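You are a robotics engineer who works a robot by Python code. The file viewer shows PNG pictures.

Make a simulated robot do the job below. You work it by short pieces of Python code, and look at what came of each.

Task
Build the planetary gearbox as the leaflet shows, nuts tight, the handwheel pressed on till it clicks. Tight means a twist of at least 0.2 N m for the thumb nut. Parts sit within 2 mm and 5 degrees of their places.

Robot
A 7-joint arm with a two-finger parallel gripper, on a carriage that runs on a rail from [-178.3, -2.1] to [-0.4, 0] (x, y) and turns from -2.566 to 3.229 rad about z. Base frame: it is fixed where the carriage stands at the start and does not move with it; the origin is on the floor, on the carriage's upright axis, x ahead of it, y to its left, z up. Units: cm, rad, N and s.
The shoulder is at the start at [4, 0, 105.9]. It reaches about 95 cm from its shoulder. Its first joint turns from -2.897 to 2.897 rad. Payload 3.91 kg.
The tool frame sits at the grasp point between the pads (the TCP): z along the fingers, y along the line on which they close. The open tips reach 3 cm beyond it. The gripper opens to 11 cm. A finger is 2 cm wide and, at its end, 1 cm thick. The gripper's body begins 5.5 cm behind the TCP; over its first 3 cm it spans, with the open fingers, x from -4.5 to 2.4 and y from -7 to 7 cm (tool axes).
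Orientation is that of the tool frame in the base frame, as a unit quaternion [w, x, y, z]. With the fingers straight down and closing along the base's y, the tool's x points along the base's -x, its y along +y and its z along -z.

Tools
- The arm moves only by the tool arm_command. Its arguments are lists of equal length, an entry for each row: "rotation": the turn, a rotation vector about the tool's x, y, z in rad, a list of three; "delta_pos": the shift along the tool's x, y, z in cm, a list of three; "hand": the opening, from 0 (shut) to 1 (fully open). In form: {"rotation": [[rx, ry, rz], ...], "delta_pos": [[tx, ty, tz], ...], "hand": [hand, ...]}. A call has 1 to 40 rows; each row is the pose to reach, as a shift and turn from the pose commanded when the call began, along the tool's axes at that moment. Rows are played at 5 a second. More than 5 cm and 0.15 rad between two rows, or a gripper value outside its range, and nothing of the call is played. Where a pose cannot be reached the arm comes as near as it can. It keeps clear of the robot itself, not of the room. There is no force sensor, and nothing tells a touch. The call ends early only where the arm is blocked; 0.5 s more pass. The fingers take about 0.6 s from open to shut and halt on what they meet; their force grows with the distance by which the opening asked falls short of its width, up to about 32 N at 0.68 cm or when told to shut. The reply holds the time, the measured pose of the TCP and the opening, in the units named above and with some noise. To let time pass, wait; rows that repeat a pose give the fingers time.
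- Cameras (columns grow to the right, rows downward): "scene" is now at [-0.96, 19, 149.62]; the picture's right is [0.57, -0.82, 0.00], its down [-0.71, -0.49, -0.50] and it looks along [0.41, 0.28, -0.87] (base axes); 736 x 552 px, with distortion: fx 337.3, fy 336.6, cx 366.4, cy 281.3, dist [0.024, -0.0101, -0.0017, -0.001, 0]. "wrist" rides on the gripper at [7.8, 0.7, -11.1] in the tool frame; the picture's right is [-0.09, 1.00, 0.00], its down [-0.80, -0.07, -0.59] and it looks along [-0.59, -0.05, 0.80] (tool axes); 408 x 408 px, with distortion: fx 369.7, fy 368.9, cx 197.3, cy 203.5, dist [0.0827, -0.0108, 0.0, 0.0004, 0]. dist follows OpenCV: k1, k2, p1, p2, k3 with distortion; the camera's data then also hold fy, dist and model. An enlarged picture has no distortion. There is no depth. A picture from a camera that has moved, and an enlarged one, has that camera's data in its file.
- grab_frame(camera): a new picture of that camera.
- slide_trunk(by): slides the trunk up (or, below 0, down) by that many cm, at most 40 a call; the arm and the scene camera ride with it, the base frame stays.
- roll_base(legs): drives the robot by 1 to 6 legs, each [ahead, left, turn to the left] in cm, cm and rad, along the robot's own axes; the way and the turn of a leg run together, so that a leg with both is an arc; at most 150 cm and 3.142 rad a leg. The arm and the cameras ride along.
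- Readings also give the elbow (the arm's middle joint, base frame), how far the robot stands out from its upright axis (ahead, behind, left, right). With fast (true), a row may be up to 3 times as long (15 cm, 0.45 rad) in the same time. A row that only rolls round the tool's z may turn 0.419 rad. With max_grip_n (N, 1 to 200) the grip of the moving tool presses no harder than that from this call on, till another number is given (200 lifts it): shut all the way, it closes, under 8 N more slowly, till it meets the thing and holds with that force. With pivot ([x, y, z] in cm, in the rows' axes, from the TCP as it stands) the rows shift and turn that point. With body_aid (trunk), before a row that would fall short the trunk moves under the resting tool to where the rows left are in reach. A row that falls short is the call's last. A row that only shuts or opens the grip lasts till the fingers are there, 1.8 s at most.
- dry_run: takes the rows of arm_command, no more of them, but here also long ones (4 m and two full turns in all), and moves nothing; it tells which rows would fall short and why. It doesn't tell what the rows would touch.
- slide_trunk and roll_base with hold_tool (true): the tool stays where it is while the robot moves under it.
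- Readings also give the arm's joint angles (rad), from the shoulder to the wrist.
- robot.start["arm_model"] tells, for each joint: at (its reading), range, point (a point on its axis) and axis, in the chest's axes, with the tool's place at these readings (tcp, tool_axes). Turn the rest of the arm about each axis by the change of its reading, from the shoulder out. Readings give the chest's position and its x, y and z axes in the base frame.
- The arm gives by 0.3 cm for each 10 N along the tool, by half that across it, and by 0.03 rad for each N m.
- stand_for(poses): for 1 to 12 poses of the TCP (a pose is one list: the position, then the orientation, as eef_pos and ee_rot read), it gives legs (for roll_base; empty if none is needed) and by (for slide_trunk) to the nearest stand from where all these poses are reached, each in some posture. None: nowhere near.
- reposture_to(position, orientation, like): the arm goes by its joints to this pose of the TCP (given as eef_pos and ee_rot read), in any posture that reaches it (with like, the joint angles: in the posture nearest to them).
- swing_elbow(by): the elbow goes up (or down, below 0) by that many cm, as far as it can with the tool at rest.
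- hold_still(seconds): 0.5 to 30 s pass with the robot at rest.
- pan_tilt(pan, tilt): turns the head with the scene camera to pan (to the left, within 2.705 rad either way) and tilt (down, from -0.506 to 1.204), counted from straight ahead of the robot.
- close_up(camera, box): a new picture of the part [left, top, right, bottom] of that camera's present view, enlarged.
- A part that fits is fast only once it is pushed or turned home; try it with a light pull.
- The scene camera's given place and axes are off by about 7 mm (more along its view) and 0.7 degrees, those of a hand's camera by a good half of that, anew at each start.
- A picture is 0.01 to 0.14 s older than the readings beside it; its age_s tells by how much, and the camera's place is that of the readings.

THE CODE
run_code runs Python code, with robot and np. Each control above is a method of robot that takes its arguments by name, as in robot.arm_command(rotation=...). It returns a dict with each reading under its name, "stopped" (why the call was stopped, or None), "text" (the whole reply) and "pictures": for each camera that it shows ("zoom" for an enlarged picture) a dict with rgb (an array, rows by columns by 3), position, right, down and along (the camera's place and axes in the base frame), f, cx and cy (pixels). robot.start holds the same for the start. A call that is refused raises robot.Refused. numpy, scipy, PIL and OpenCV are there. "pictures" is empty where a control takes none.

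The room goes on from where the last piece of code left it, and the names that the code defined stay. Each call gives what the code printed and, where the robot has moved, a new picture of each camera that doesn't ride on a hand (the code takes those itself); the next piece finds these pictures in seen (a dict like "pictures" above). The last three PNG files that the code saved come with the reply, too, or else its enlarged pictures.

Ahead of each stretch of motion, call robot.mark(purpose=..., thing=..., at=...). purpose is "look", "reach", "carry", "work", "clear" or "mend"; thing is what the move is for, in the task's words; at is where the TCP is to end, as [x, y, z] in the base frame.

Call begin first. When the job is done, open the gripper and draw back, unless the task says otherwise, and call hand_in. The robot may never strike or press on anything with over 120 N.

Request:
begin()

```text
The code runs in /workdir/runs/start0.
t: 0.0
eef_pos: [46.39, 2.66, 116.93]
ee_rot: [0.0, 0.0, 1.0, 0.0]
grip_width: 11.0
joint angles: [-0.257, 0.084, -0.206, 1.763, 0.017, 1.297, 0.047]
elbow: [10.82, 0.9, 143.47]
trunk travel left (down, up): [-50.4, 8.6]
robot x, y, heading: [0.1, -0.08, -0.001]
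stands out: [51.0, 199.5, 27.7, 20.9]
chest position: [0.07, 0.04, 105.82]
chest axes: [[1.0, 0.0, 0.0], [0.0, 1.0, 0.0], [0.0, 0.0, 1.0]]
head pan, tilt: [0.604, 1.052]
at 0 s; pictures: scene
```

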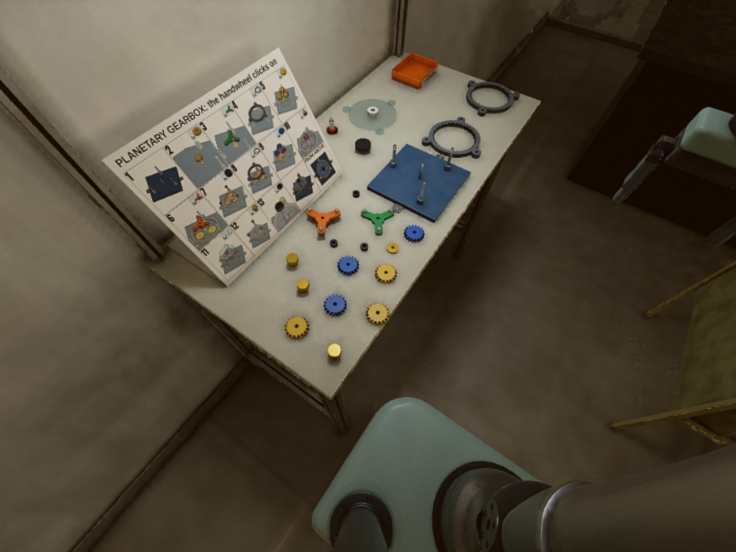

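```python
from PIL import Image
import cv2, json
print(robot.start.keys())
print({k:v for k,v in robot.start.items() if k not in('pictures','text')})
print({k:v for k,v in robot.start['pictures']['scene'].items() if k!='rgb'})
r=robot.close_up(camera='scene',box=[95,40,350,295])
z=r['pictures']['zoom']; print({k:v for k,v in z.items() if k!='rgb'}, z['rgb'].shape)
Image.fromarray(z['rgb']).save('leaf.png')
print(r['text'])
```

```text
dict_keys(['stopped', 'text', 't', 'eef_pos', 'ee_rot', 'grip_width', 'joint angles', 'elbow', 'trunk travel left (down, up)', 'robot x, y, heading', 'stands out', 'chest position', 'chest axes', 'head pan, tilt', 'pictures', 'arm_model'])
{'stopped': None, 't': 0.0, 'eef_pos': [46.39, 2.66, 116.93], 'ee_rot': [0.0, 0.0, 1.0, 0.0], 'grip_width': 11.0, 'joint angles': [-0.257, 0.084, -0.206, 1.763, 0.017, 1.297, 0.047], 'elbow': [10.82, 0.9, 143.47], 'trunk travel left (down, up)': [-50.4, 8.6], 'robot x, y, heading': [0.1, -0.08, -0.001], 'stands out': [51.0, 199.5, 27.7, 20.9], 'chest position': [0.07, 0.04, 105.82], 'chest axes': [[1.0, 0.0, 0.0], [0.0, 1.0, 0.0], [0.0, 0.0, 1.0]], 'head pan, tilt': [0.604, 1.052], 'arm_model': {'at': [-0.25621, 0.08343, -0.20577, 1.76226, 0.01763, 1.29765, 0.04643], 'range': [[-2.86234, 2.86234], [-1.46608, 2.05949], [-2.56563, 2.56563], [0.03491, 2.56563], [-2.86234, 2.86234], [-2.00713, 2.00713], [-3.00197, 3.00197]], 'point': [[4.0, 0.0, -16.0], [4.0, 0.0, 0.0], [4.92, 0.24, 11.36], [10.83, 0.99, 37.56], [22.92, 1.62, 38.09], [46.47, 2.71, 31.49], [46.47, 2.71, 24.49]], 'axis': [[0.0, 0.0, -1.0], [-0.2534, 0.9674, 0.0], [0.0806, 0.0211, 0.9965], [-0.0511, 0.9985, -0.017], [0.9619, 0.0446, -0.2697], [-0.0463, 0.9989, 0.0], [0.0, 0.0, -1.0]], 'slides': [False, False, False, False, False, False, False],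 'tcp': [46.47, 2.71, 10.99], 'tool_axes': [[-1.0, 0.0, 0.0], [0.0, 1.0, 0.0], [0.0, 0.0, -1.0]]}}
{'position': array([ -0.96,  19.  , 149.62]), 'right': array([ 0.5683, -0.8228,  0.    ]), 'down': array([-0.7145, -0.4935, -0.496 ]), 'along': array([ 0.4081,  0.2819, -0.8683]), 'f': 337.3, 'cx': 366.4, 'cy': 281.3, 'fy': 336.6, 'dist': array([ 0.024 , -0.0101, -0.0017, -0.001 ,  0.    ]), 'model': 'radial', 'age_s': 0.041}
{'position': array([ -0.96,  19.  , 149.62]), 'right': array([ 0.5683, -0.8228,  0.    ]), 'down': array([-0.7145, -0.4935, -0.496 ]), 'along': array([ 0.4081,  0.2819, -0.8683]), 'f': 735.0, 'cx': 677.1, 'cy': 520.0, 'age_s': 0.041} (550, 736, 3)
2.18 times; it has an f, cx and cy of its own
at 0 s; pictures: leaf.png
```

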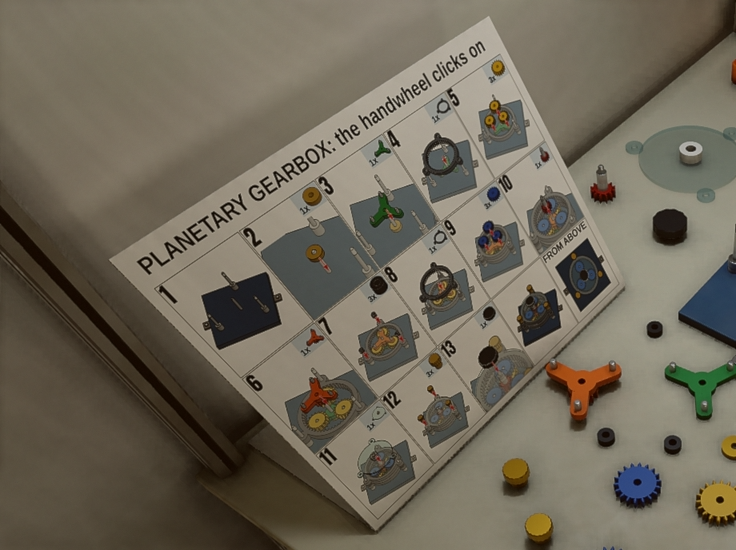

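```python
def unit(v): v=np.asarray(v,float); return v/np.linalg.norm(v)
def ray(cam,u,v):
    if 'dist' in cam and cam.get('dist') is not None:
        K=np.array([[cam['f'],0,cam['cx']],[0,cam.get('fy',cam['f']),cam['cy']],[0,0,1]])
        p=cv2.undistortPoints(np.array([[[u,v]]],float),K,np.array(cam['dist'],float))[0,0]
        x,y=p
    else:
        x=(u-cam['cx'])/cam['f']; y=(v-cam['cy'])/cam.get('fy',cam['f'])
    return unit(x*np.array(cam['right'])+y*np.array(cam['down'])+np.array(cam['along']))
def proj(cam,P):
    P=np.atleast_2d(np.asarray(P,float))-np.array(cam['position'])
    R=np.array([cam['right'],cam['down'],cam['along']])
    q=P@R.T
    x=q[:,0]/q[:,2]; y=q[:,1]/q[:,2]
    if cam.get('dist') is not None:
        k1,k2,p1,p2,k3=cam['dist']; r2=x*x+y*y; f=1+k1*r2+k2*r2*r2+k3*r2**3
        x,y=x*f+2*p1*x*y+p2*(r2+2*x*x), y*f+p1*(r2+2*y*y)+2*p2*x*y
    return np.c_[x*cam['f']+cam['cx'], y*cam.get('fy',cam['f'])+cam['cy']]
def onz(cam,u,v,z):
    d=ray(cam,u,v); p=np.array(cam['position']); return p+d*(z-p[2])/d[2]
def zoom(camera,box):
    return robot.close_up(camera=camera,box=[float(b) for b in box])['pictures']['zoom']
def save(a,name): Image.fromarray(np.clip(a,0,255).astype(np.uint8)).save(name)
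S0=robot.start['pictures']['scene']
# leaflet corners in zoom z
cz=np.array([[110,259],[489,16],[625,288],[375,531]],float)
rays=[ray(z,*c) for c in cz]
zs=[]
for x0 in (100,180,250):
  for y0 in (45,105,165,210):
    zs.append(zoom('scene',[x0,y0,x0+120,y0+90]))
print(zs[0]['f'],zs[0]['rgb'].shape)
W,H=2100,1500
Hm=cv2.getPerspectiveTransform(np.float32([[0,0],[W,0],[W,H],[0,H]]),np.float32(cz))
gx,gy=np.meshgrid(np.arange(W),np.arange(H))
pp=cv2.perspectiveTransform(np.stack([gx,gy],-1).reshape(1,-1,2).astype(np.float32),Hm)[0]
xn=(pp[:,0]-z['cx'])/z['f']; yn=(pp[:,1]-z['cy'])/z['f']
acc=np.zeros((H,W,3)); wt=np.zeros((H,W,1))
for q in zs:
    mx=(xn*q['f']+q['cx']).reshape(H,W).astype(np.float32); my=(yn*q['f']+q['cy']).reshape(H,W).astype(np.float32)
    im=cv2.remap(q['rgb'],mx,my,cv2.INTER_CUBIC)
    h,w=q['rgb'].shape[:2]
    m=((mx>2)&(mx<w-3)&(my>2)&(my<h-3))[...,None]
    acc+=im*m; wt+=m
L=acc/np.maximum(wt,1)
L=np.clip(L*1.5,0,255)
save(L,'leaf_all.png')
save(L[150:1050,0:1300],'leaf_a.png'); save(L[150:1050,800:2100],'leaf_b.png')
```

```text
2083.4 (550, 736, 3)
at 0 s; pictures: leaf_a.png, leaf_b.png
```

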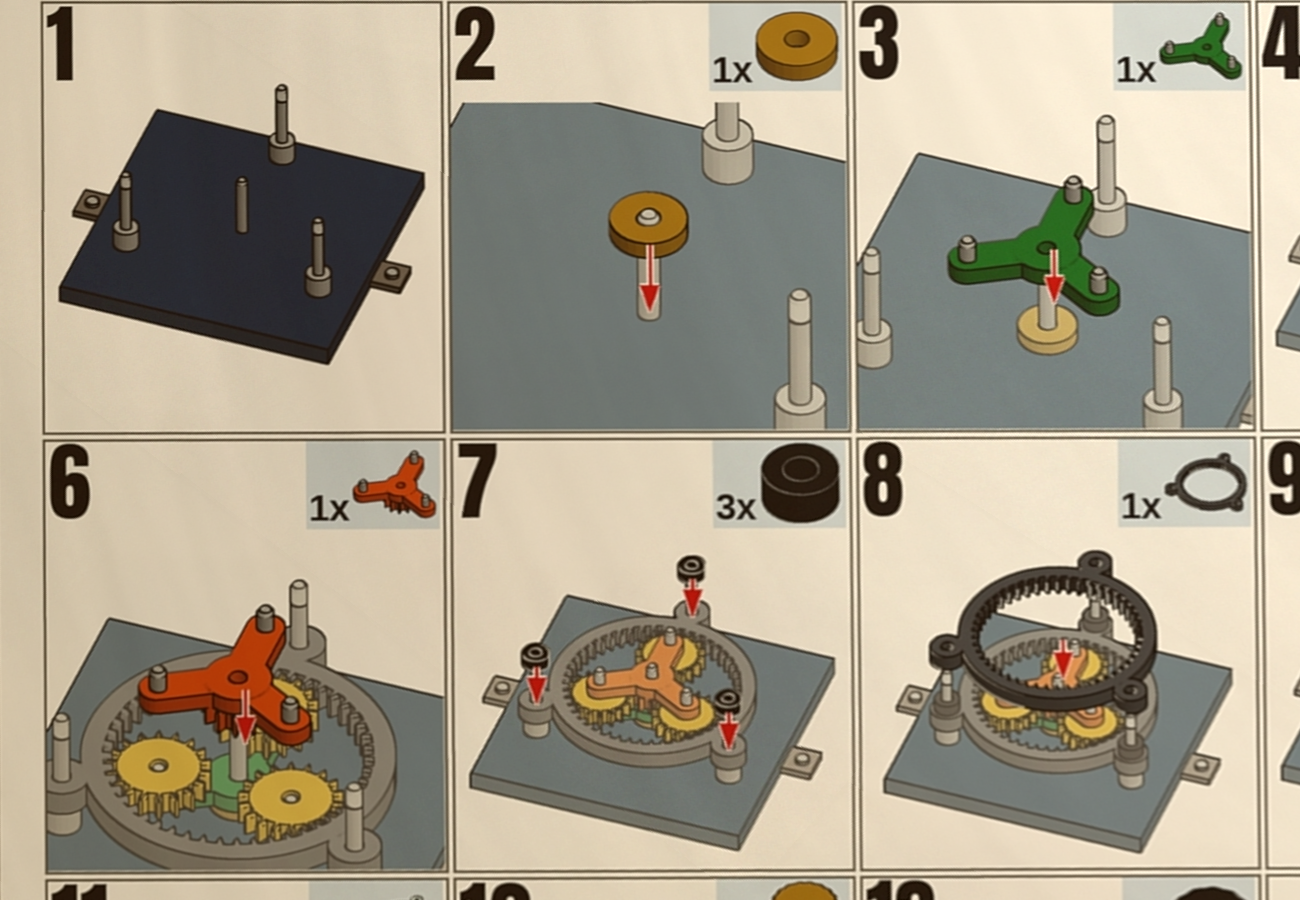

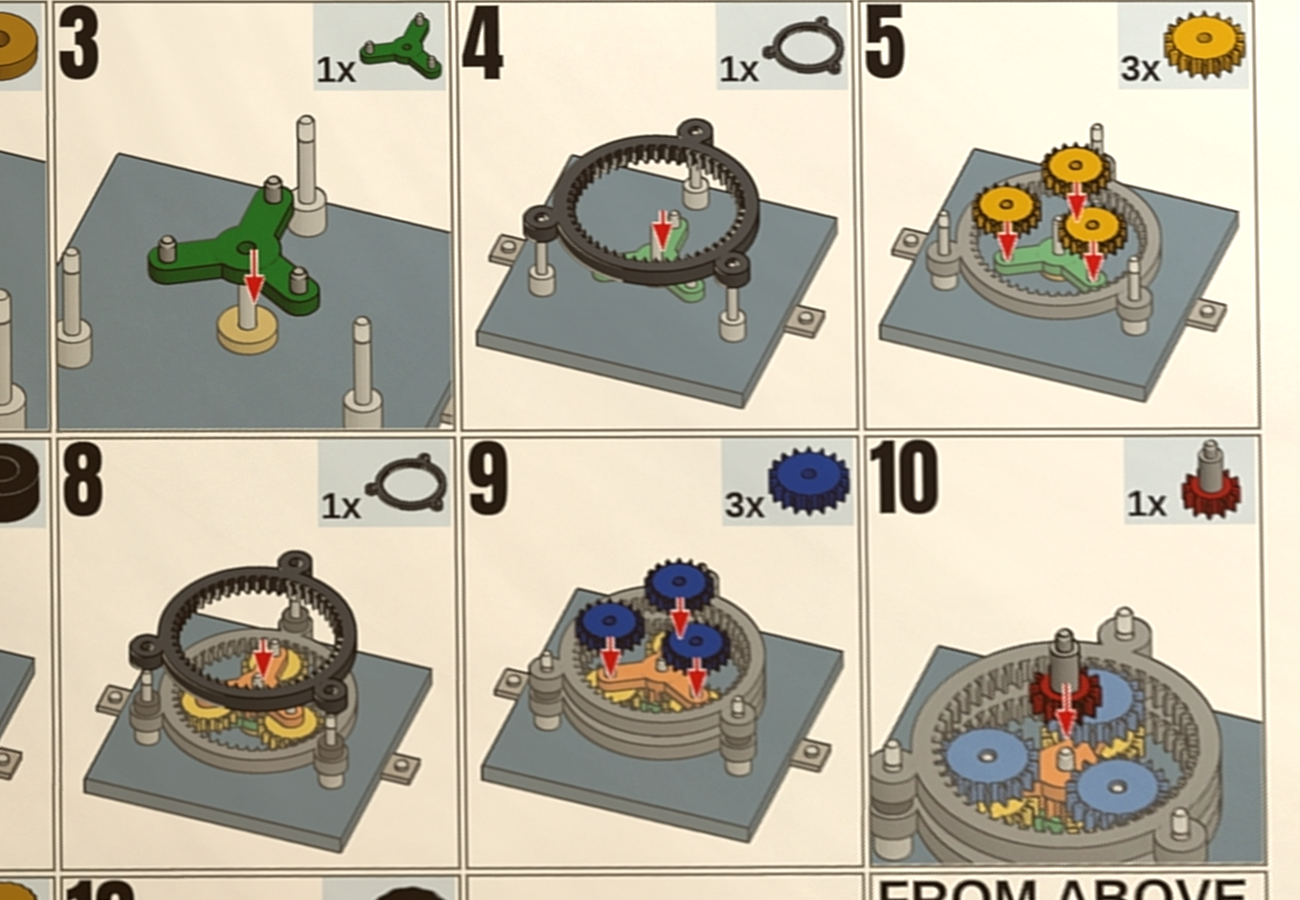

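```python
save(cv2.resize(L[1010:1500,0:1270],None,fx=1.3,fy=1.3,interpolation=cv2.INTER_CUBIC),'leaf_c.png'); save(cv2.resize(L[1010:1500,840:2100],None,fx=1.3,fy=1.3,interpolation=cv2.INTER_CUBIC),'leaf_d.png')
```

```text
at 0 s; pictures: leaf_c.png, leaf_d.png
```

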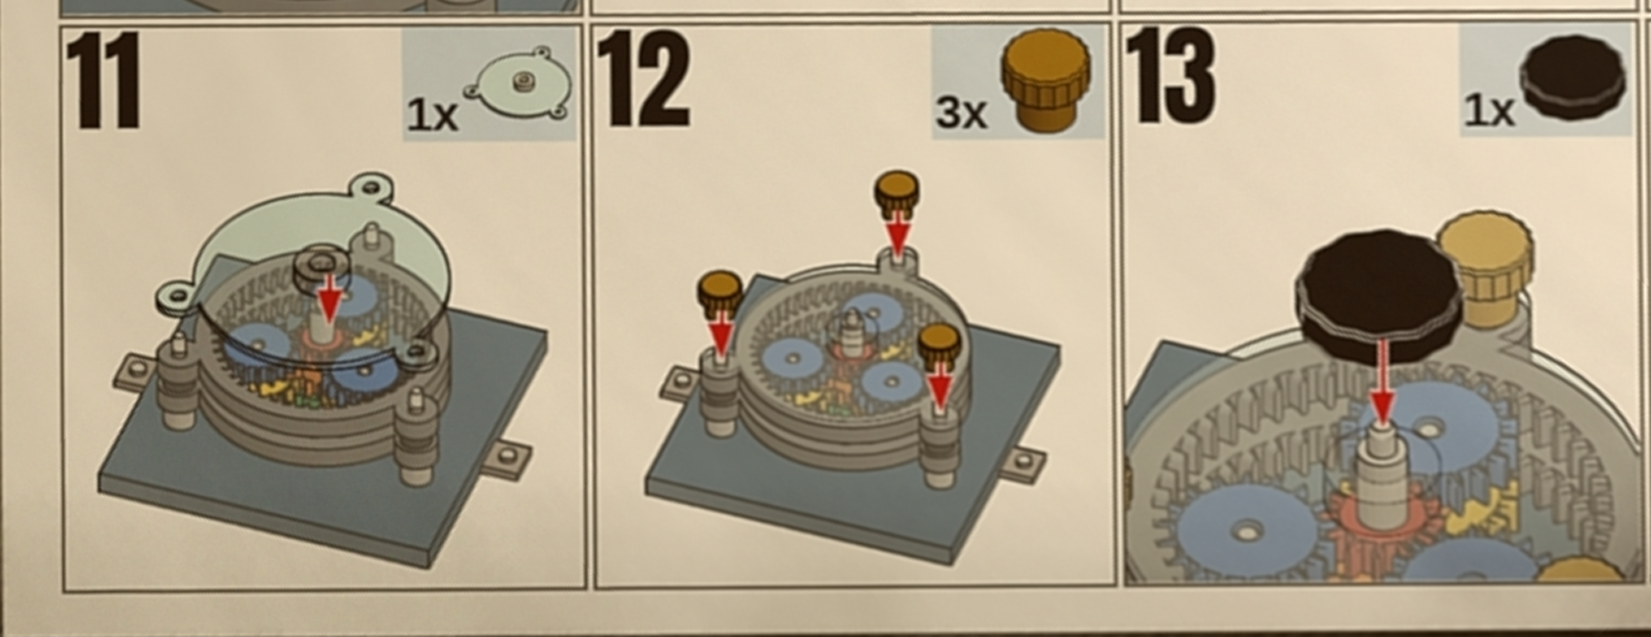

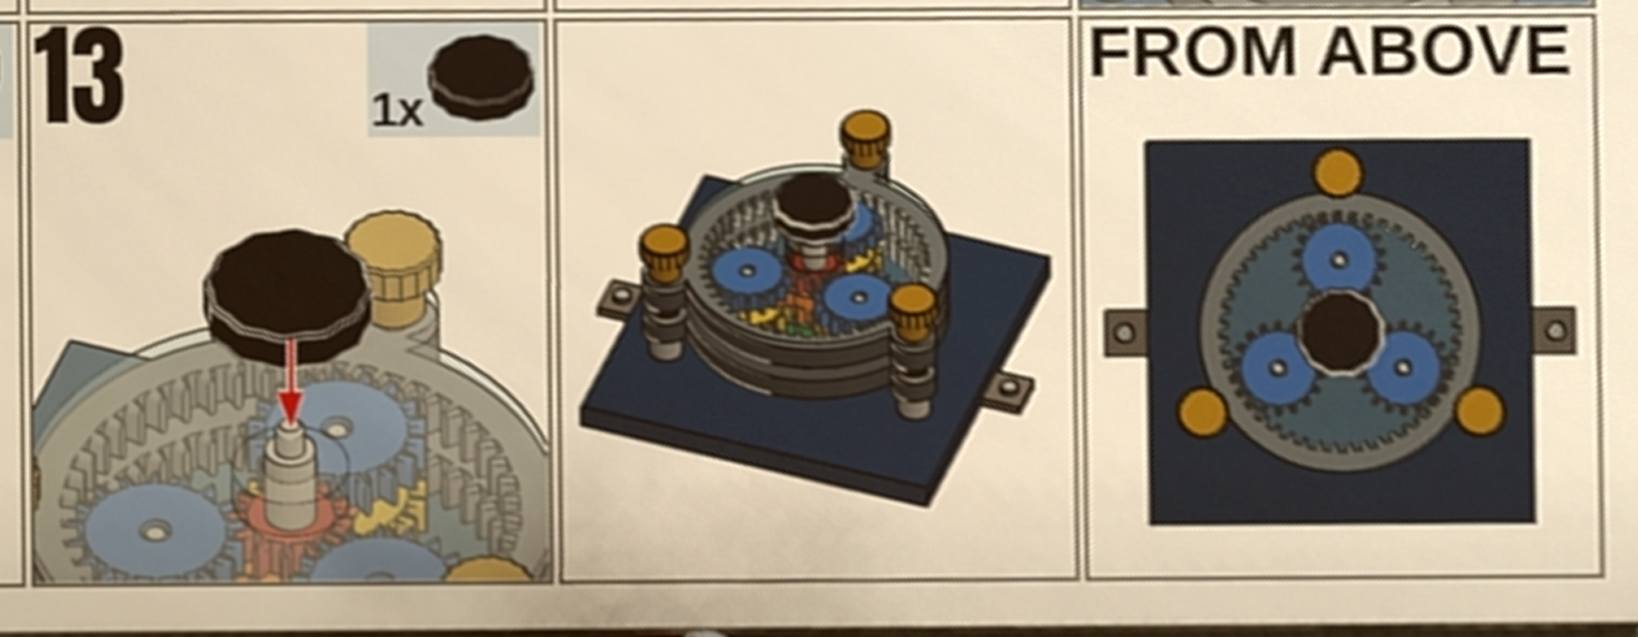

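```python
ZA=zoom('scene',[355,125,485,222]); ZB=zoom('scene',[295,180,435,285]); ZC=zoom('scene',[270,250,410,365])
for n,q in zip('ABC',(ZA,ZB,ZC)): save(cv2.resize(q['rgb']*1.5,None,fx=1.5,fy=1.5,interpolation=cv2.INTER_CUBIC),f'z{n}.png')
```

```text
at 0 s; pictures: zA.png, zB.png, zC.png
```

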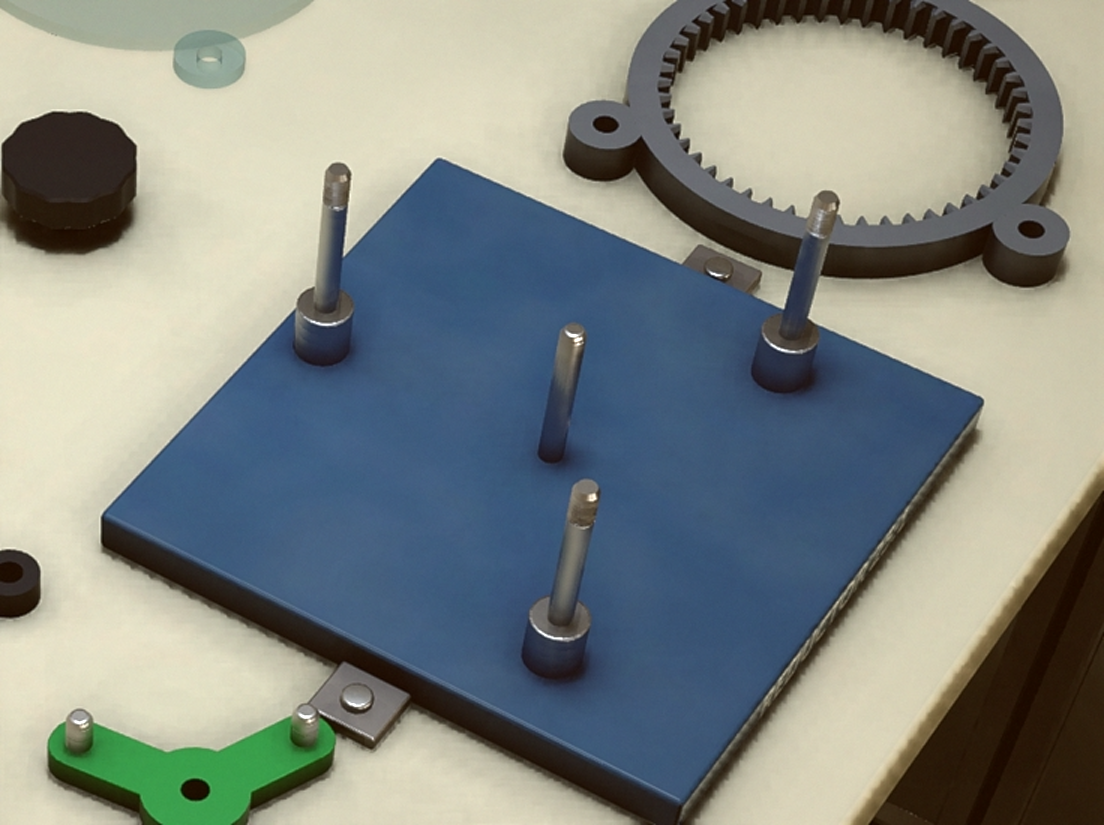

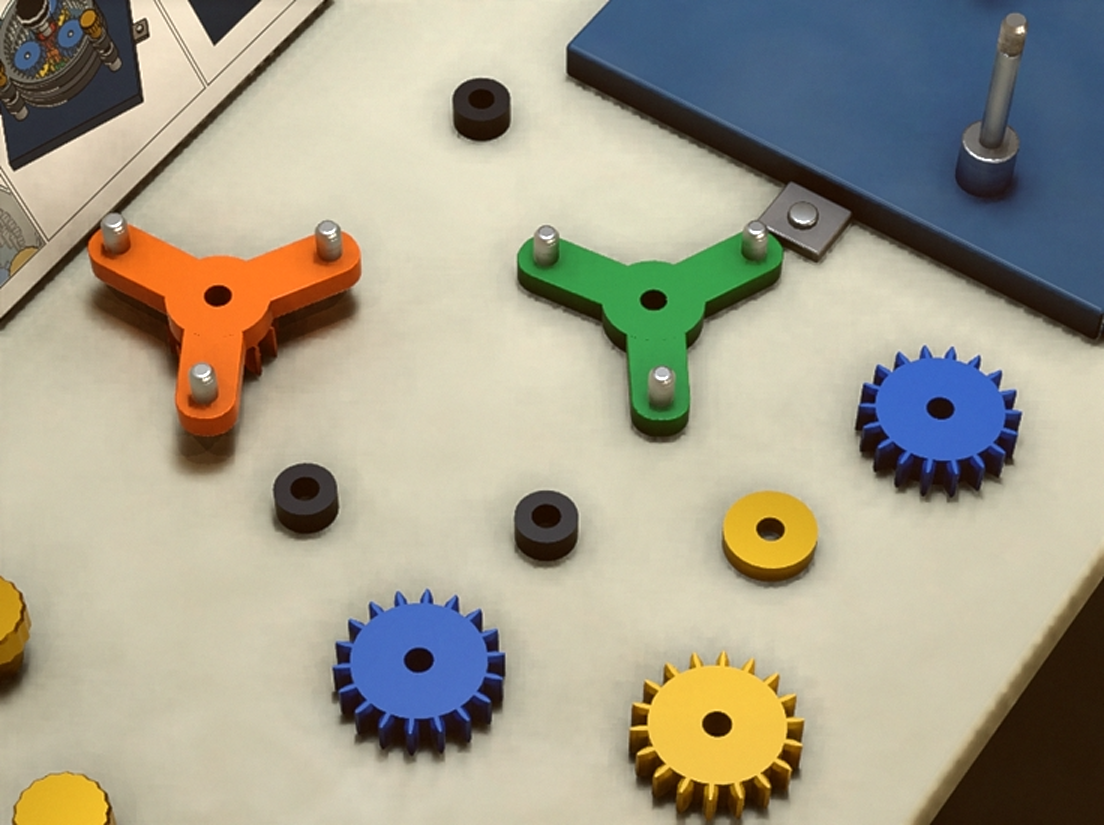

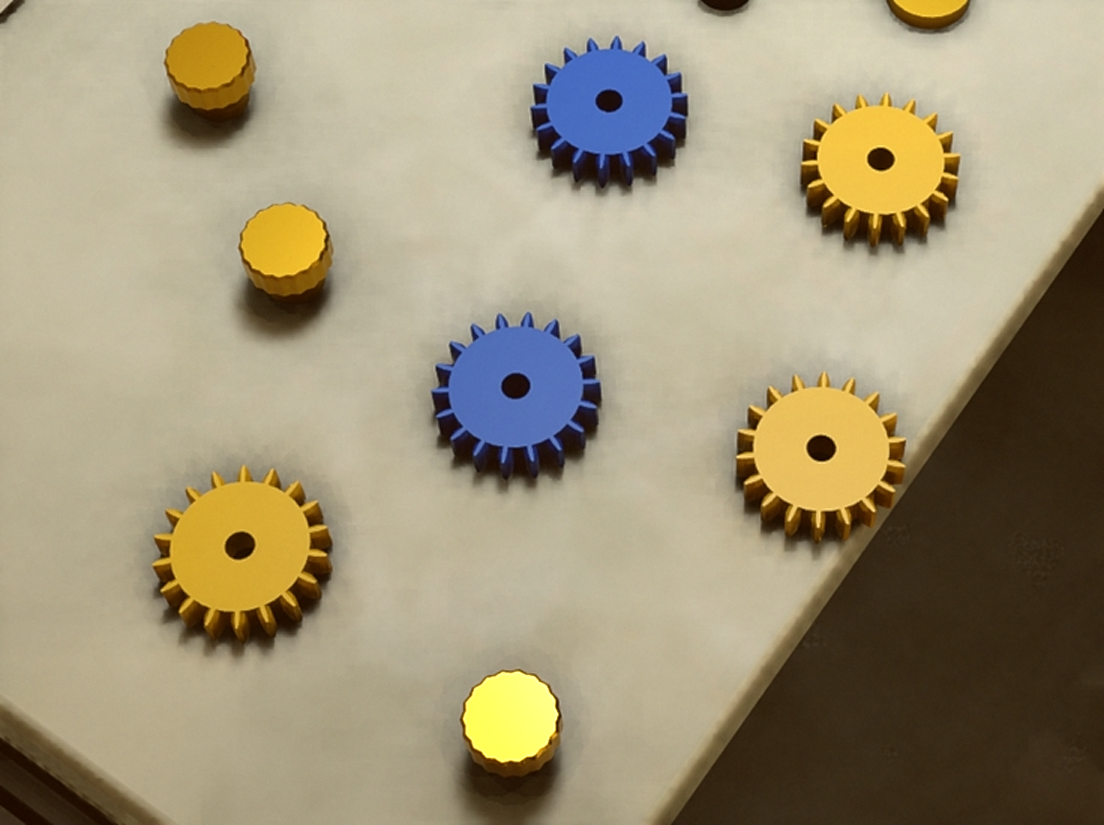

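```python
ZD=zoom('scene',[310,75,430,165]); ZE=zoom('scene',[410,60,545,165])
for n,q in zip('DE',(ZD,ZE)): save(cv2.resize(q['rgb']*1.5,None,fx=1.5,fy=1.5,interpolation=cv2.INTER_CUBIC),f'z{n}.png')
r=robot.grab_frame(camera='wrist'); w=r['pictures']['wrist']; print({k:v for k,v in w.items() if k!='rgb'}); save(cv2.resize(w['rgb'],None,fx=2,fy=2),'w.png')
print(r['text'])
```

```text
{'position': array([ 38.53,   3.5 , 127.91]), 'right': array([ 0.0875,  0.9961, -0.001 ]), 'down': array([ 0.8009, -0.0697,  0.5948]), 'along': array([ 0.5925, -0.0529, -0.8039]), 'f': 369.7, 'cx': 197.3, 'cy': 203.5, 'fy': 368.9, 'dist': array([ 0.0827, -0.0108,  0.    ,  0.0004,  0.    ]), 'model': 'radial', 'age_s': 0.024}
taken
at 0 s; pictures: zD.png, zE.png, w.png
```

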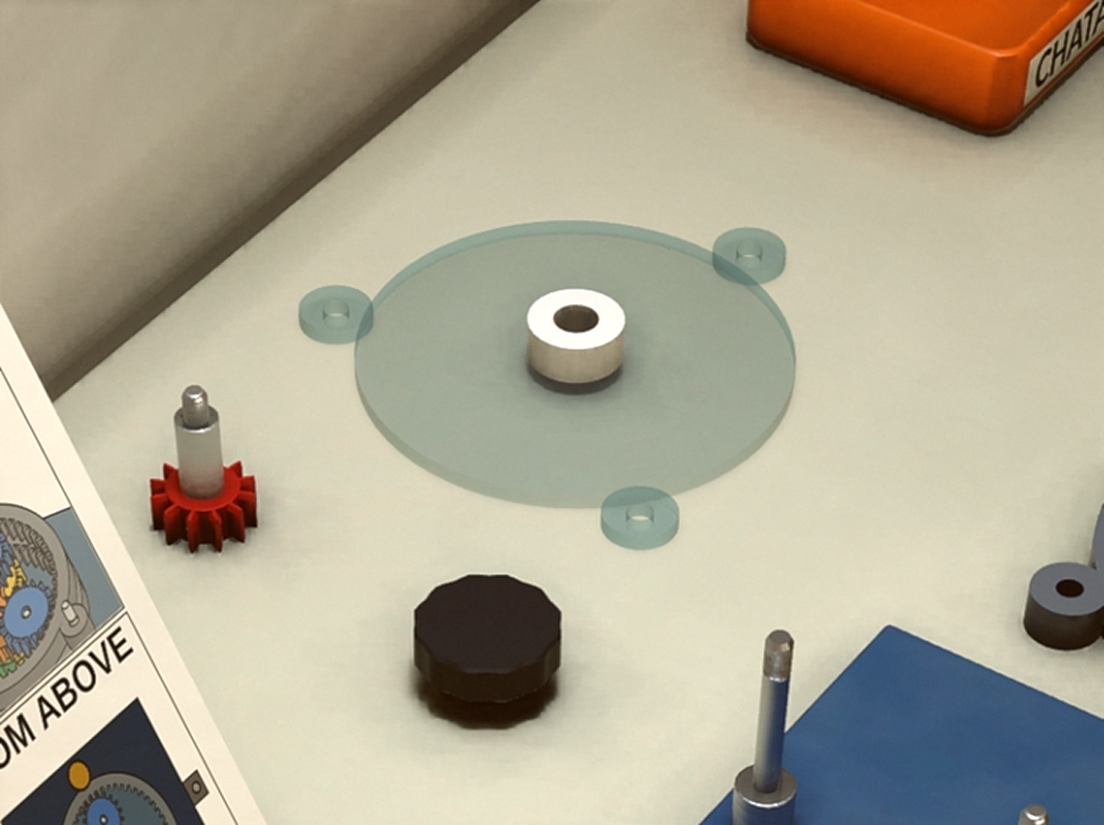

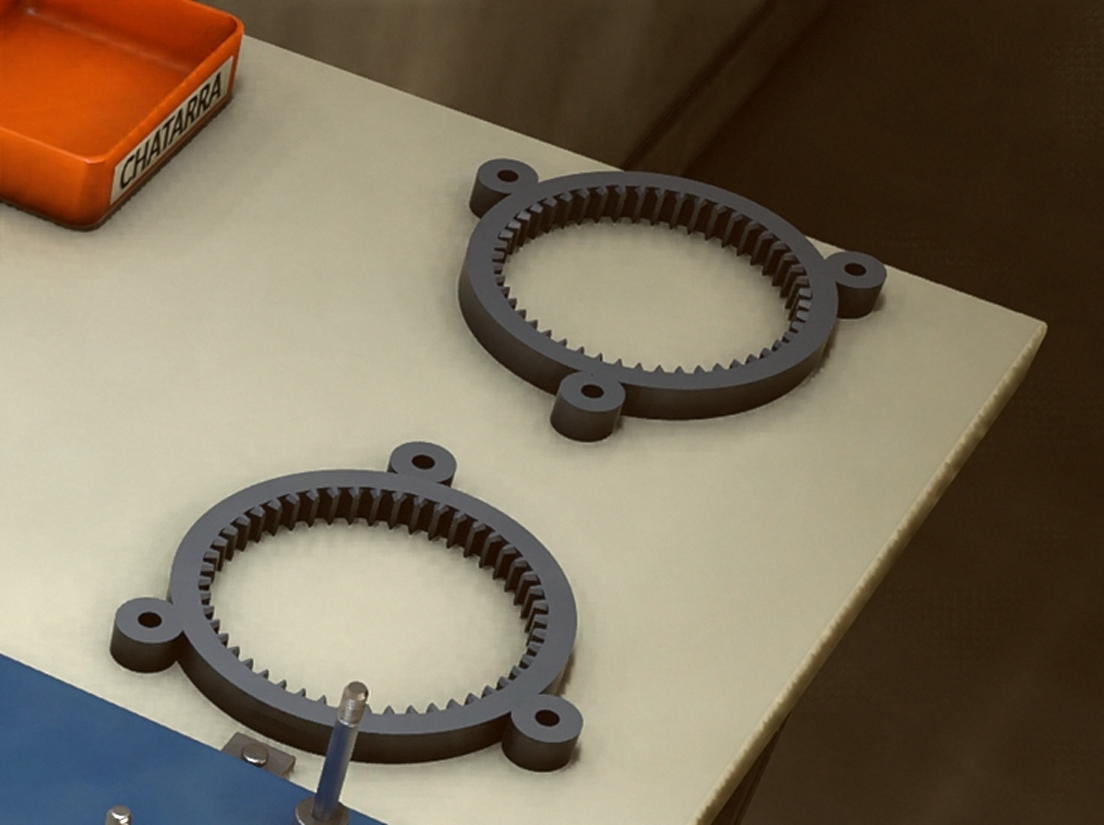

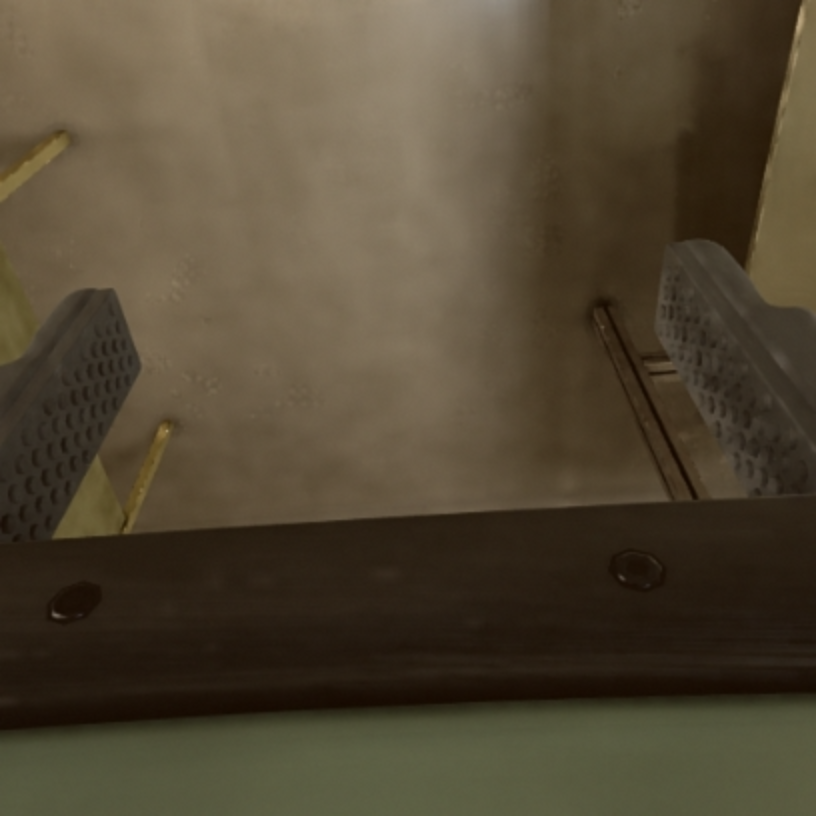

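```python
def plane(cam,a,b):
    n=unit(np.cross(ray(cam,*a),ray(cam,*b))); return n,n@np.array(cam['position'])
n1,d1=plane(S0,(332,398),(540,102)); n2,d2=plane(w,(802/2,0),(748/2,265/2))
for x in (10,40,70):
    yz=np.linalg.solve([n1[1:],n2[1:]],[d1-n1[0]*x,d2-n2[0]*x]); print(x,yz)
px=dict(plate=(419,181),washer=(392.7,247),green=(378,218),orange=(322.6,217.5),ring1=(454,136),ring2=(491,96),lid=(372.5,114),red=(332,130),wheel=(363,144),nut1=(292,258),nut2=(303,284),nut3=(334,350),y1=(297,326),y2=(377,312),y3=(386,272),b1=(335,303),b2=(348,264),b3=(414,232),s1=(356,192),s2=(333.6,242),s3=(364,245),leafbl=(228,286),leafbr=(342,176),tray=(415,72))
for zt in (90,95):
    print(zt,{k:np.round(onz(S0,*v,zt)[:2],1).tolist() for k,v in px.items()})
```

```text
10 [37.60642509 50.26595428]
40 [37.41272357 52.64651114]
70 [37.21902205 55.02706801]
90 {'plate': [57.6, 43.8], 'washer': [37.3, 38.5], 'green': [42.2, 45.6], 'orange': [35.2, 56.1], 'ring1': [77.3, 44.5], 'ring2': [99.2, 43.8], 'lid': [72.7, 67.8], 'red': [60.7, 72.9], 'wheel': [60.9, 62.8], 'nut1': [22.8, 54.5], 'nut2': [19.2, 48.6], 'nut3': [11.8, 35.0], 'y1': [11.6, 43.6], 'y2': [22.6, 32.8], 'y3': [31.2, 36.3], 'b1': [19.5, 40.6], 'b2': [28.3, 43.9], 'b3': [43.4, 36.8], 's1': [45.9, 54.4], 's2': [31.1, 49.8], 's3': [34.2, 43.9], 'leafbl': [10.3, 60.6], 'leafbr': [48.3, 60.3], 'tray': [97.4, 68.5]}
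95 {'plate': [52.7, 41.8], 'washer': [34.1, 36.9], 'green': [38.6, 43.4], 'orange': [32.2, 53.0], 'ring1': [70.8, 42.4], 'ring2': [90.8, 41.8], 'lid': [66.6, 63.7], 'red': [55.6, 68.4], 'wheel': [55.7, 59.1], 'nut1': [20.8, 51.5], 'nut2': [17.6, 46.1], 'nut3': [10.7, 33.7], 'y1': [10.5, 41.5], 'y2': [20.6, 31.6], 'y3': [28.5, 34.8], 'b1': [17.8, 38.8], 'b2': [25.9, 41.8], 'b3': [39.7, 35.3], 's1': [42.0, 51.4], 's2': [28.4, 47.3], 's3': [31.3, 41.9], 'leafbl': [9.4, 57.1], 'leafbr': [44.2, 56.9], 'tray': [89.1, 64.4]}
at 0 s; pictures: none, as the robot has not moved
```

```python
for zt in (86,90,95,100,105):
    for k in ('ring2','plate'):
        p=onz(S0,*px[k],zt); p[2]=zt+3
        try:
            r=robot.stand_for(poses=[list(map(float,p))+[0,0,1,0]]); print(zt,k,p.round(1),r['text'])
        except Exception as e: print(zt,k,e)
a=zoom('scene',[230,320,420,462]); b=zoom('scene',[400,90,620,280])
save(a['rgb']*2.5,'a.png'); save(b['rgb']*2.5,'b.png')
```

```text
86 ring2 [106.   45.5  89. ] legs: None
by: None
86 plate [61.6 45.5 89. ] legs: None
by: None
90 ring2 [99.2 43.8 93. ] legs: None
by: None
90 plate [57.6 43.8 93. ] legs: []
by: 0.0
95 ring2 [90.8 41.8 98. ] legs: None
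by: None
95 plate [52.7 41.8 98. ] legs: []
by: 0.0
100 ring2 [ 82.4  39.7 103. ] legs: None
by: None
100 plate [ 47.8  39.7 103. ] legs: []
by: 0.0
105 ring2 [ 74.   37.6 108. ] legs: None
by: None
105 plate [ 42.9  37.6 108. ] legs: []
by: 0.0
at 0 s; pictures: scene, a.png, b.png
```

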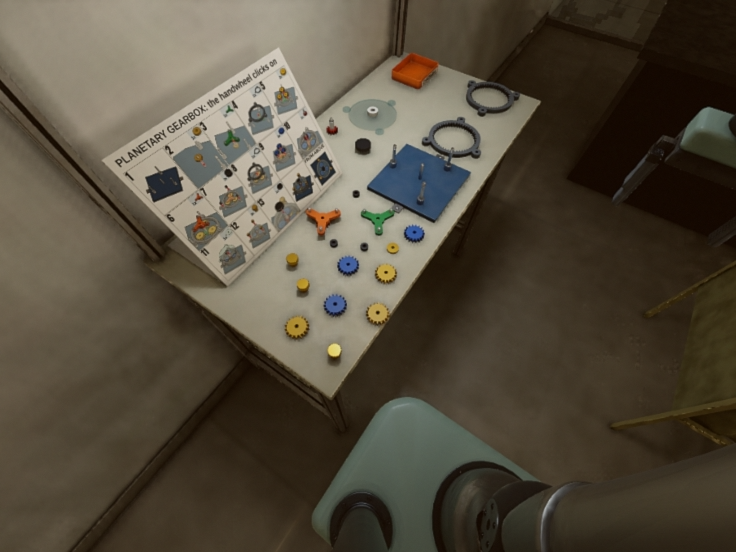

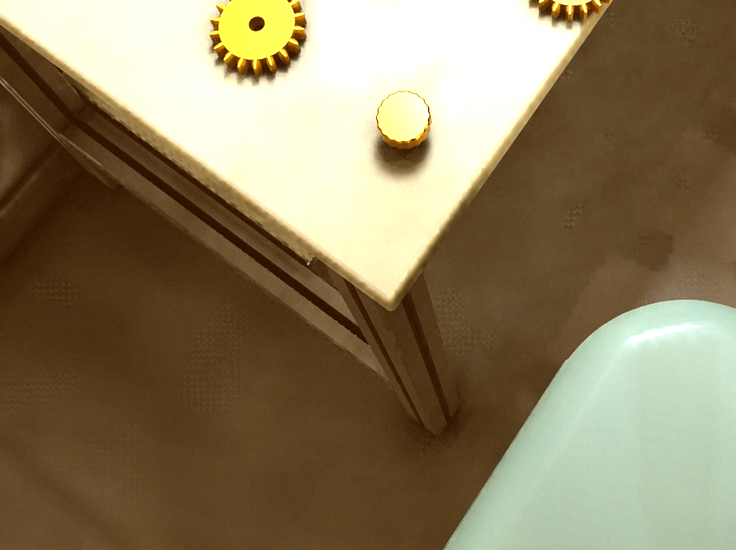

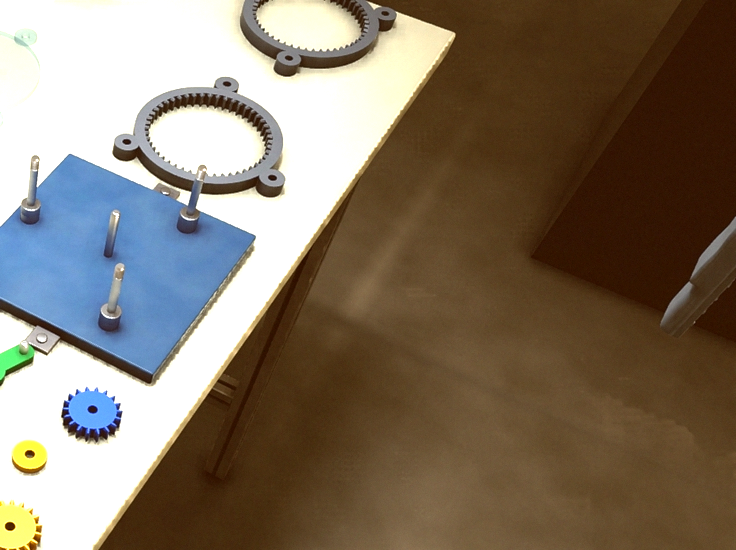

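```python
def tiles(centers,wd=120):
    return {k:zoom('scene',[c[0]-wd/2,c[1]-wd*3/8,c[0]+wd/2,c[1]+wd*3/8]) for k,c in centers.items()}
cent=dict(plate=(419,178),green=(378,228),orange=(330,232),ring1=(454,136),ring2=(491,96),lid=(362,122),g1=(315,305),g2=(360,325),g3=(380,265),leaf1=(200,180),leaf2=(280,130))
T0=tiles(cent)
robot.mark(purpose='look',thing='parts on the table',at=[46.4,2.7,124.9])
r=robot.slide_trunk(by=8)
print(r['text'])
S1=robot.grab_frame(camera='scene')['pictures']['scene']; print({k:v for k,v in S1.items() if k!='rgb'})
c1={k:proj(S1,onz(S0,*c,90))[0] for k,c in cent.items()}
T1=tiles(c1)
def tri(obs):
    A=np.zeros((3,3)); b=np.zeros(3)
    for cam,u,v in obs:
        d=ray(cam,u,v); M=np.eye(3)-np.outer(d,d); A+=M; b+=M@np.array(cam['position'])
    P=np.linalg.solve(A,b)
    return P,[np.round(proj(c,P)[0]-[u,v],1).tolist() for c,u,v in obs]
sift=cv2.SIFT_create()
for k in cent:
    a,b=T0[k],T1[k]
    ka,da=sift.detectAndCompute(cv2.cvtColor(a['rgb'],cv2.COLOR_RGB2GRAY),None); kb,db=sift.detectAndCompute(cv2.cvtColor(b['rgb'],cv2.COLOR_RGB2GRAY),None)
    ms=[m for m,n in cv2.BFMatcher().knnMatch(da,db,k=2) if m.distance<0.6*n.distance]
    Ps=np.array([tri([(a,*ka[m.queryIdx].pt),(b,*kb[m.trainIdx].pt)])[0] for m in ms])
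    print(k,len(ms),np.median(Ps,0).round(1),np.percentile(Ps[:,2],[10,25,75]).round(1))
```

```text
t: 1.5
eef_pos: [46.48, 2.63, 124.83]
ee_rot: [0.0, 0.0, 1.0, 0.0]
grip_width: 11.0
joint angles: [-0.26, 0.084, -0.209, 1.763, 0.017, 1.299, 0.045]
elbow: [10.75, 1.01, 151.32]
trunk travel left (down, up): [-58.4, 0.6]
robot x, y, heading: [0.1, -0.08, -0.001]
stands out: [51.0, 199.5, 27.7, 20.9]
chest position: [0.1, -0.1, 113.79]
chest axes: [[1.0, 0.0, 0.0], [0.0, 1.0, -0.0001], [0.0, 0.0001, 1.0]]
head pan, tilt: [0.604, 1.052]
{'position': array([ -0.96,  19.01, 157.55]), 'right': array([ 5.683e-01, -8.228e-01,  1.000e-04]), 'down': array([-0.7145, -0.4935, -0.496 ]), 'along': array([ 0.4081,  0.2818, -0.8683]), 'f': 337.3, 'cx': 366.4, 'cy': 281.3, 'fy': 336.6, 'dist': array([ 0.024 , -0.0101, -0.0017, -0.001 ,  0.    ]), 'model': 'radial', 'age_s': 0.042}
plate 88 [73.4 44.9 86.4] [85.6 86.1 86.8]
green 125 [40.6 43.3 86.7] [85.7 86.3 86.9]
orange 189 [33.1 56.6 87.4] [85.7 86.6 89.8]
ring1 111 [80.3 44.6 86.2] [85.  86.  86.9]
ring2 88 [97.5 45.7 86.2] [84.9 85.5 86.4]
lid 240 [49.1 68.3 93.4] [86.4 90.8 96. ]
g1 98 [19.4 43.  86.6] [85.6 86.2 87.2]
g2 111 [21.1 36.  86.7] [85.6 86.3 87.3]
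g3 136 [33.4 38.2 86.5] [85.5 86.2 86.7]
leaf1 509 [ 22.4  71.4 100.6] [ 96.4  97.3 105.4]
leaf2 704 [ 42.5  72.3 100.9] [ 93.1  96.4 105.6]
at 2 s; pictures: scene, 055_zoom.png, 056_zoom.png, 057_zoom.png
```

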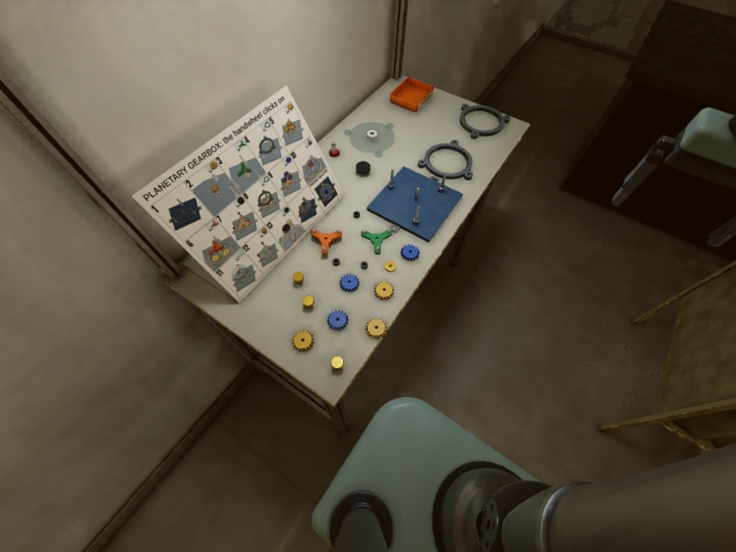

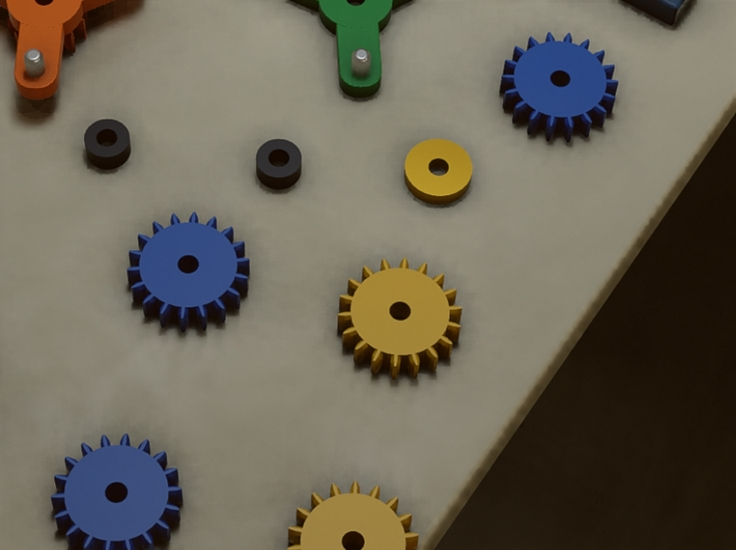

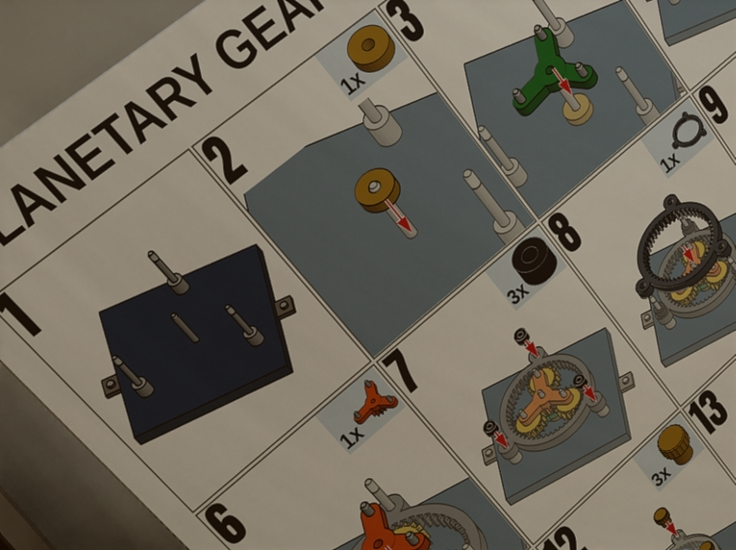

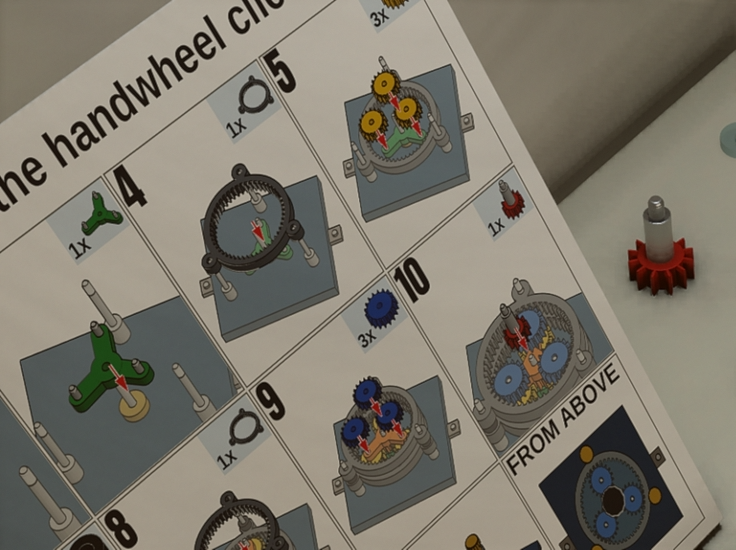

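```python
from scipy.spatial.transform import Rotation as Rot
def quat(R): q=Rot.from_matrix(R).as_quat(); return [float(q[3]),float(q[0]),float(q[1]),float(q[2])]
def mat(q): return Rot.from_quat([q[1],q[2],q[3],q[0]]).as_matrix()
RD=np.diag([-1.,1,-1])
def Rz(a): return Rot.from_rotvec([0,0,a]).as_matrix()
for p in ([100,0,100],[85,0,100],[78,0,95],[-150,30,100],[61.6,45.5,90],[58,43,90],[65,45,90],[82,46,90]):
    for yaw in (0,0.6):
        r=robot.stand_for(poses=[list(map(float,p))+quat(Rz(yaw)@RD)]); print(p,yaw,r['text'].replace('\n',' '))
print({k:np.round(onz(S0,*v,86.3)[:2],1).tolist() for k,v in px.items()})
print(robot.start['text'])
```

```text
[100, 0, 100] 0 legs: None by: None
[100, 0, 100] 0.6 legs: None by: None
[85, 0, 100] 0 legs: None by: None
[85, 0, 100] 0.6 legs: None by: None
[78, 0, 95] 0 legs: None by: None
[78, 0, 95] 0.6 legs: None by: None
[-150, 30, 100] 0 legs: [[-112.92, -1.33, 0.0]] by: 0.0
[-150, 30, 100] 0.6 legs: [[-112.92, -1.33, 0.0]] by: 0.0
[61.6, 45.5, 90] 0 legs: None by: None
[61.6, 45.5, 90] 0.6 legs: None by: None
[58, 43, 90] 0 legs: [] by: 0.0
[58, 43, 90] 0.6 legs: [] by: 0.0
[65, 45, 90] 0 legs: None by: None
[65, 45, 90] 0.6 legs: None by: None
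[82, 46, 90] 0 legs: None by: None
[82, 46, 90] 0.6 legs: None by: None
{'plate': [61.3, 45.4], 'washer': [39.7, 39.8], 'green': [44.9, 47.3], 'orange': [37.4, 58.4], 'ring1': [82.2, 46.1], 'ring2': [105.5, 45.4], 'lid': [77.3, 70.8], 'red': [64.6, 76.3], 'wheel': [64.7, 65.5], 'nut1': [24.3, 56.7], 'nut2': [20.5, 50.4], 'nut3': [12.6, 36.0], 'y1': [12.4, 45.1], 'y2': [24.0, 33.6], 'y3': [33.2, 37.4], 'b1': [20.8, 42.0], 'b2': [30.1, 45.5], 'b3': [46.2, 37.9], 's1': [48.8, 56.6], 's2': [33.1, 51.8], 's3': [36.4, 45.5], 'leafbl': [11.0, 63.2], 'leafbr': [51.4, 62.9], 'tray': [103.5, 71.6]}
t: 0.0
eef_pos: [46.39, 2.66, 116.93]
ee_rot: [0.0, 0.0, 1.0, 0.0]
grip_width: 11.0
joint angles: [-0.257, 0.084, -0.206, 1.763, 0.017, 1.297, 0.047]
elbow: [10.82, 0.9, 143.47]
trunk travel left (down, up): [-50.4, 8.6]
robot x, y, heading: [0.1, -0.08, -0.001]
stands out: [51.0, 199.5, 27.7, 20.9]
chest position: [0.07, 0.04, 105.82]
chest axes: [[1.0, 0.0, 0.0], [0.0, 1.0, 0.0], [0.0, 0.0, 1.0]]
head pan, tilt: [0.604, 1.052]
at 2 s; pictures: scene
```

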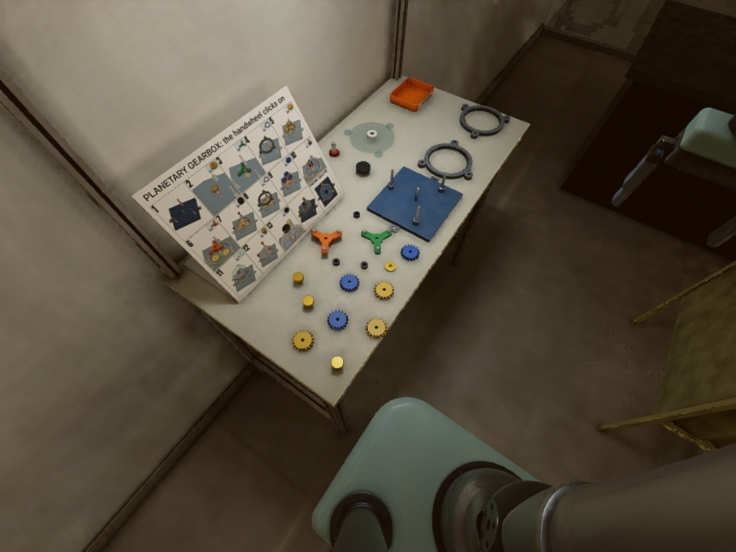

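```python
robot.mark(purpose='reach',thing='brass washer',at=[39.7,39.8,90])
try:
    r=robot.roll_base(legs=[[40,0.4,0]]); print(r['text'])
except Exception as e: print('refused',e)
```

```text
t: 3.9
eef_pos: [46.62, 2.75, 124.89]
ee_rot: [0.0, -0.001, 1.0, 0.0]
grip_width: 11.0
joint angles: [-0.26, 0.084, -0.209, 1.761, 0.017, 1.299, 0.045]
elbow: [11.09, 1.16, 151.28]
trunk travel left (down, up): [-58.3, 0.7]
robot x, y, heading: [-0.29, 0.11, -0.002]
stands out: [51.0, 199.6, 27.7, 20.9]
chest position: [0.06, -0.03, 113.86]
chest axes: [[1.0, 0.0017, 0.0], [-0.0017, 1.0, 0.0], [0.0, 0.0, 1.0]]
head pan, tilt: [0.604, 1.052]
cut short: leg 1
at 4 s; pictures: scene
```

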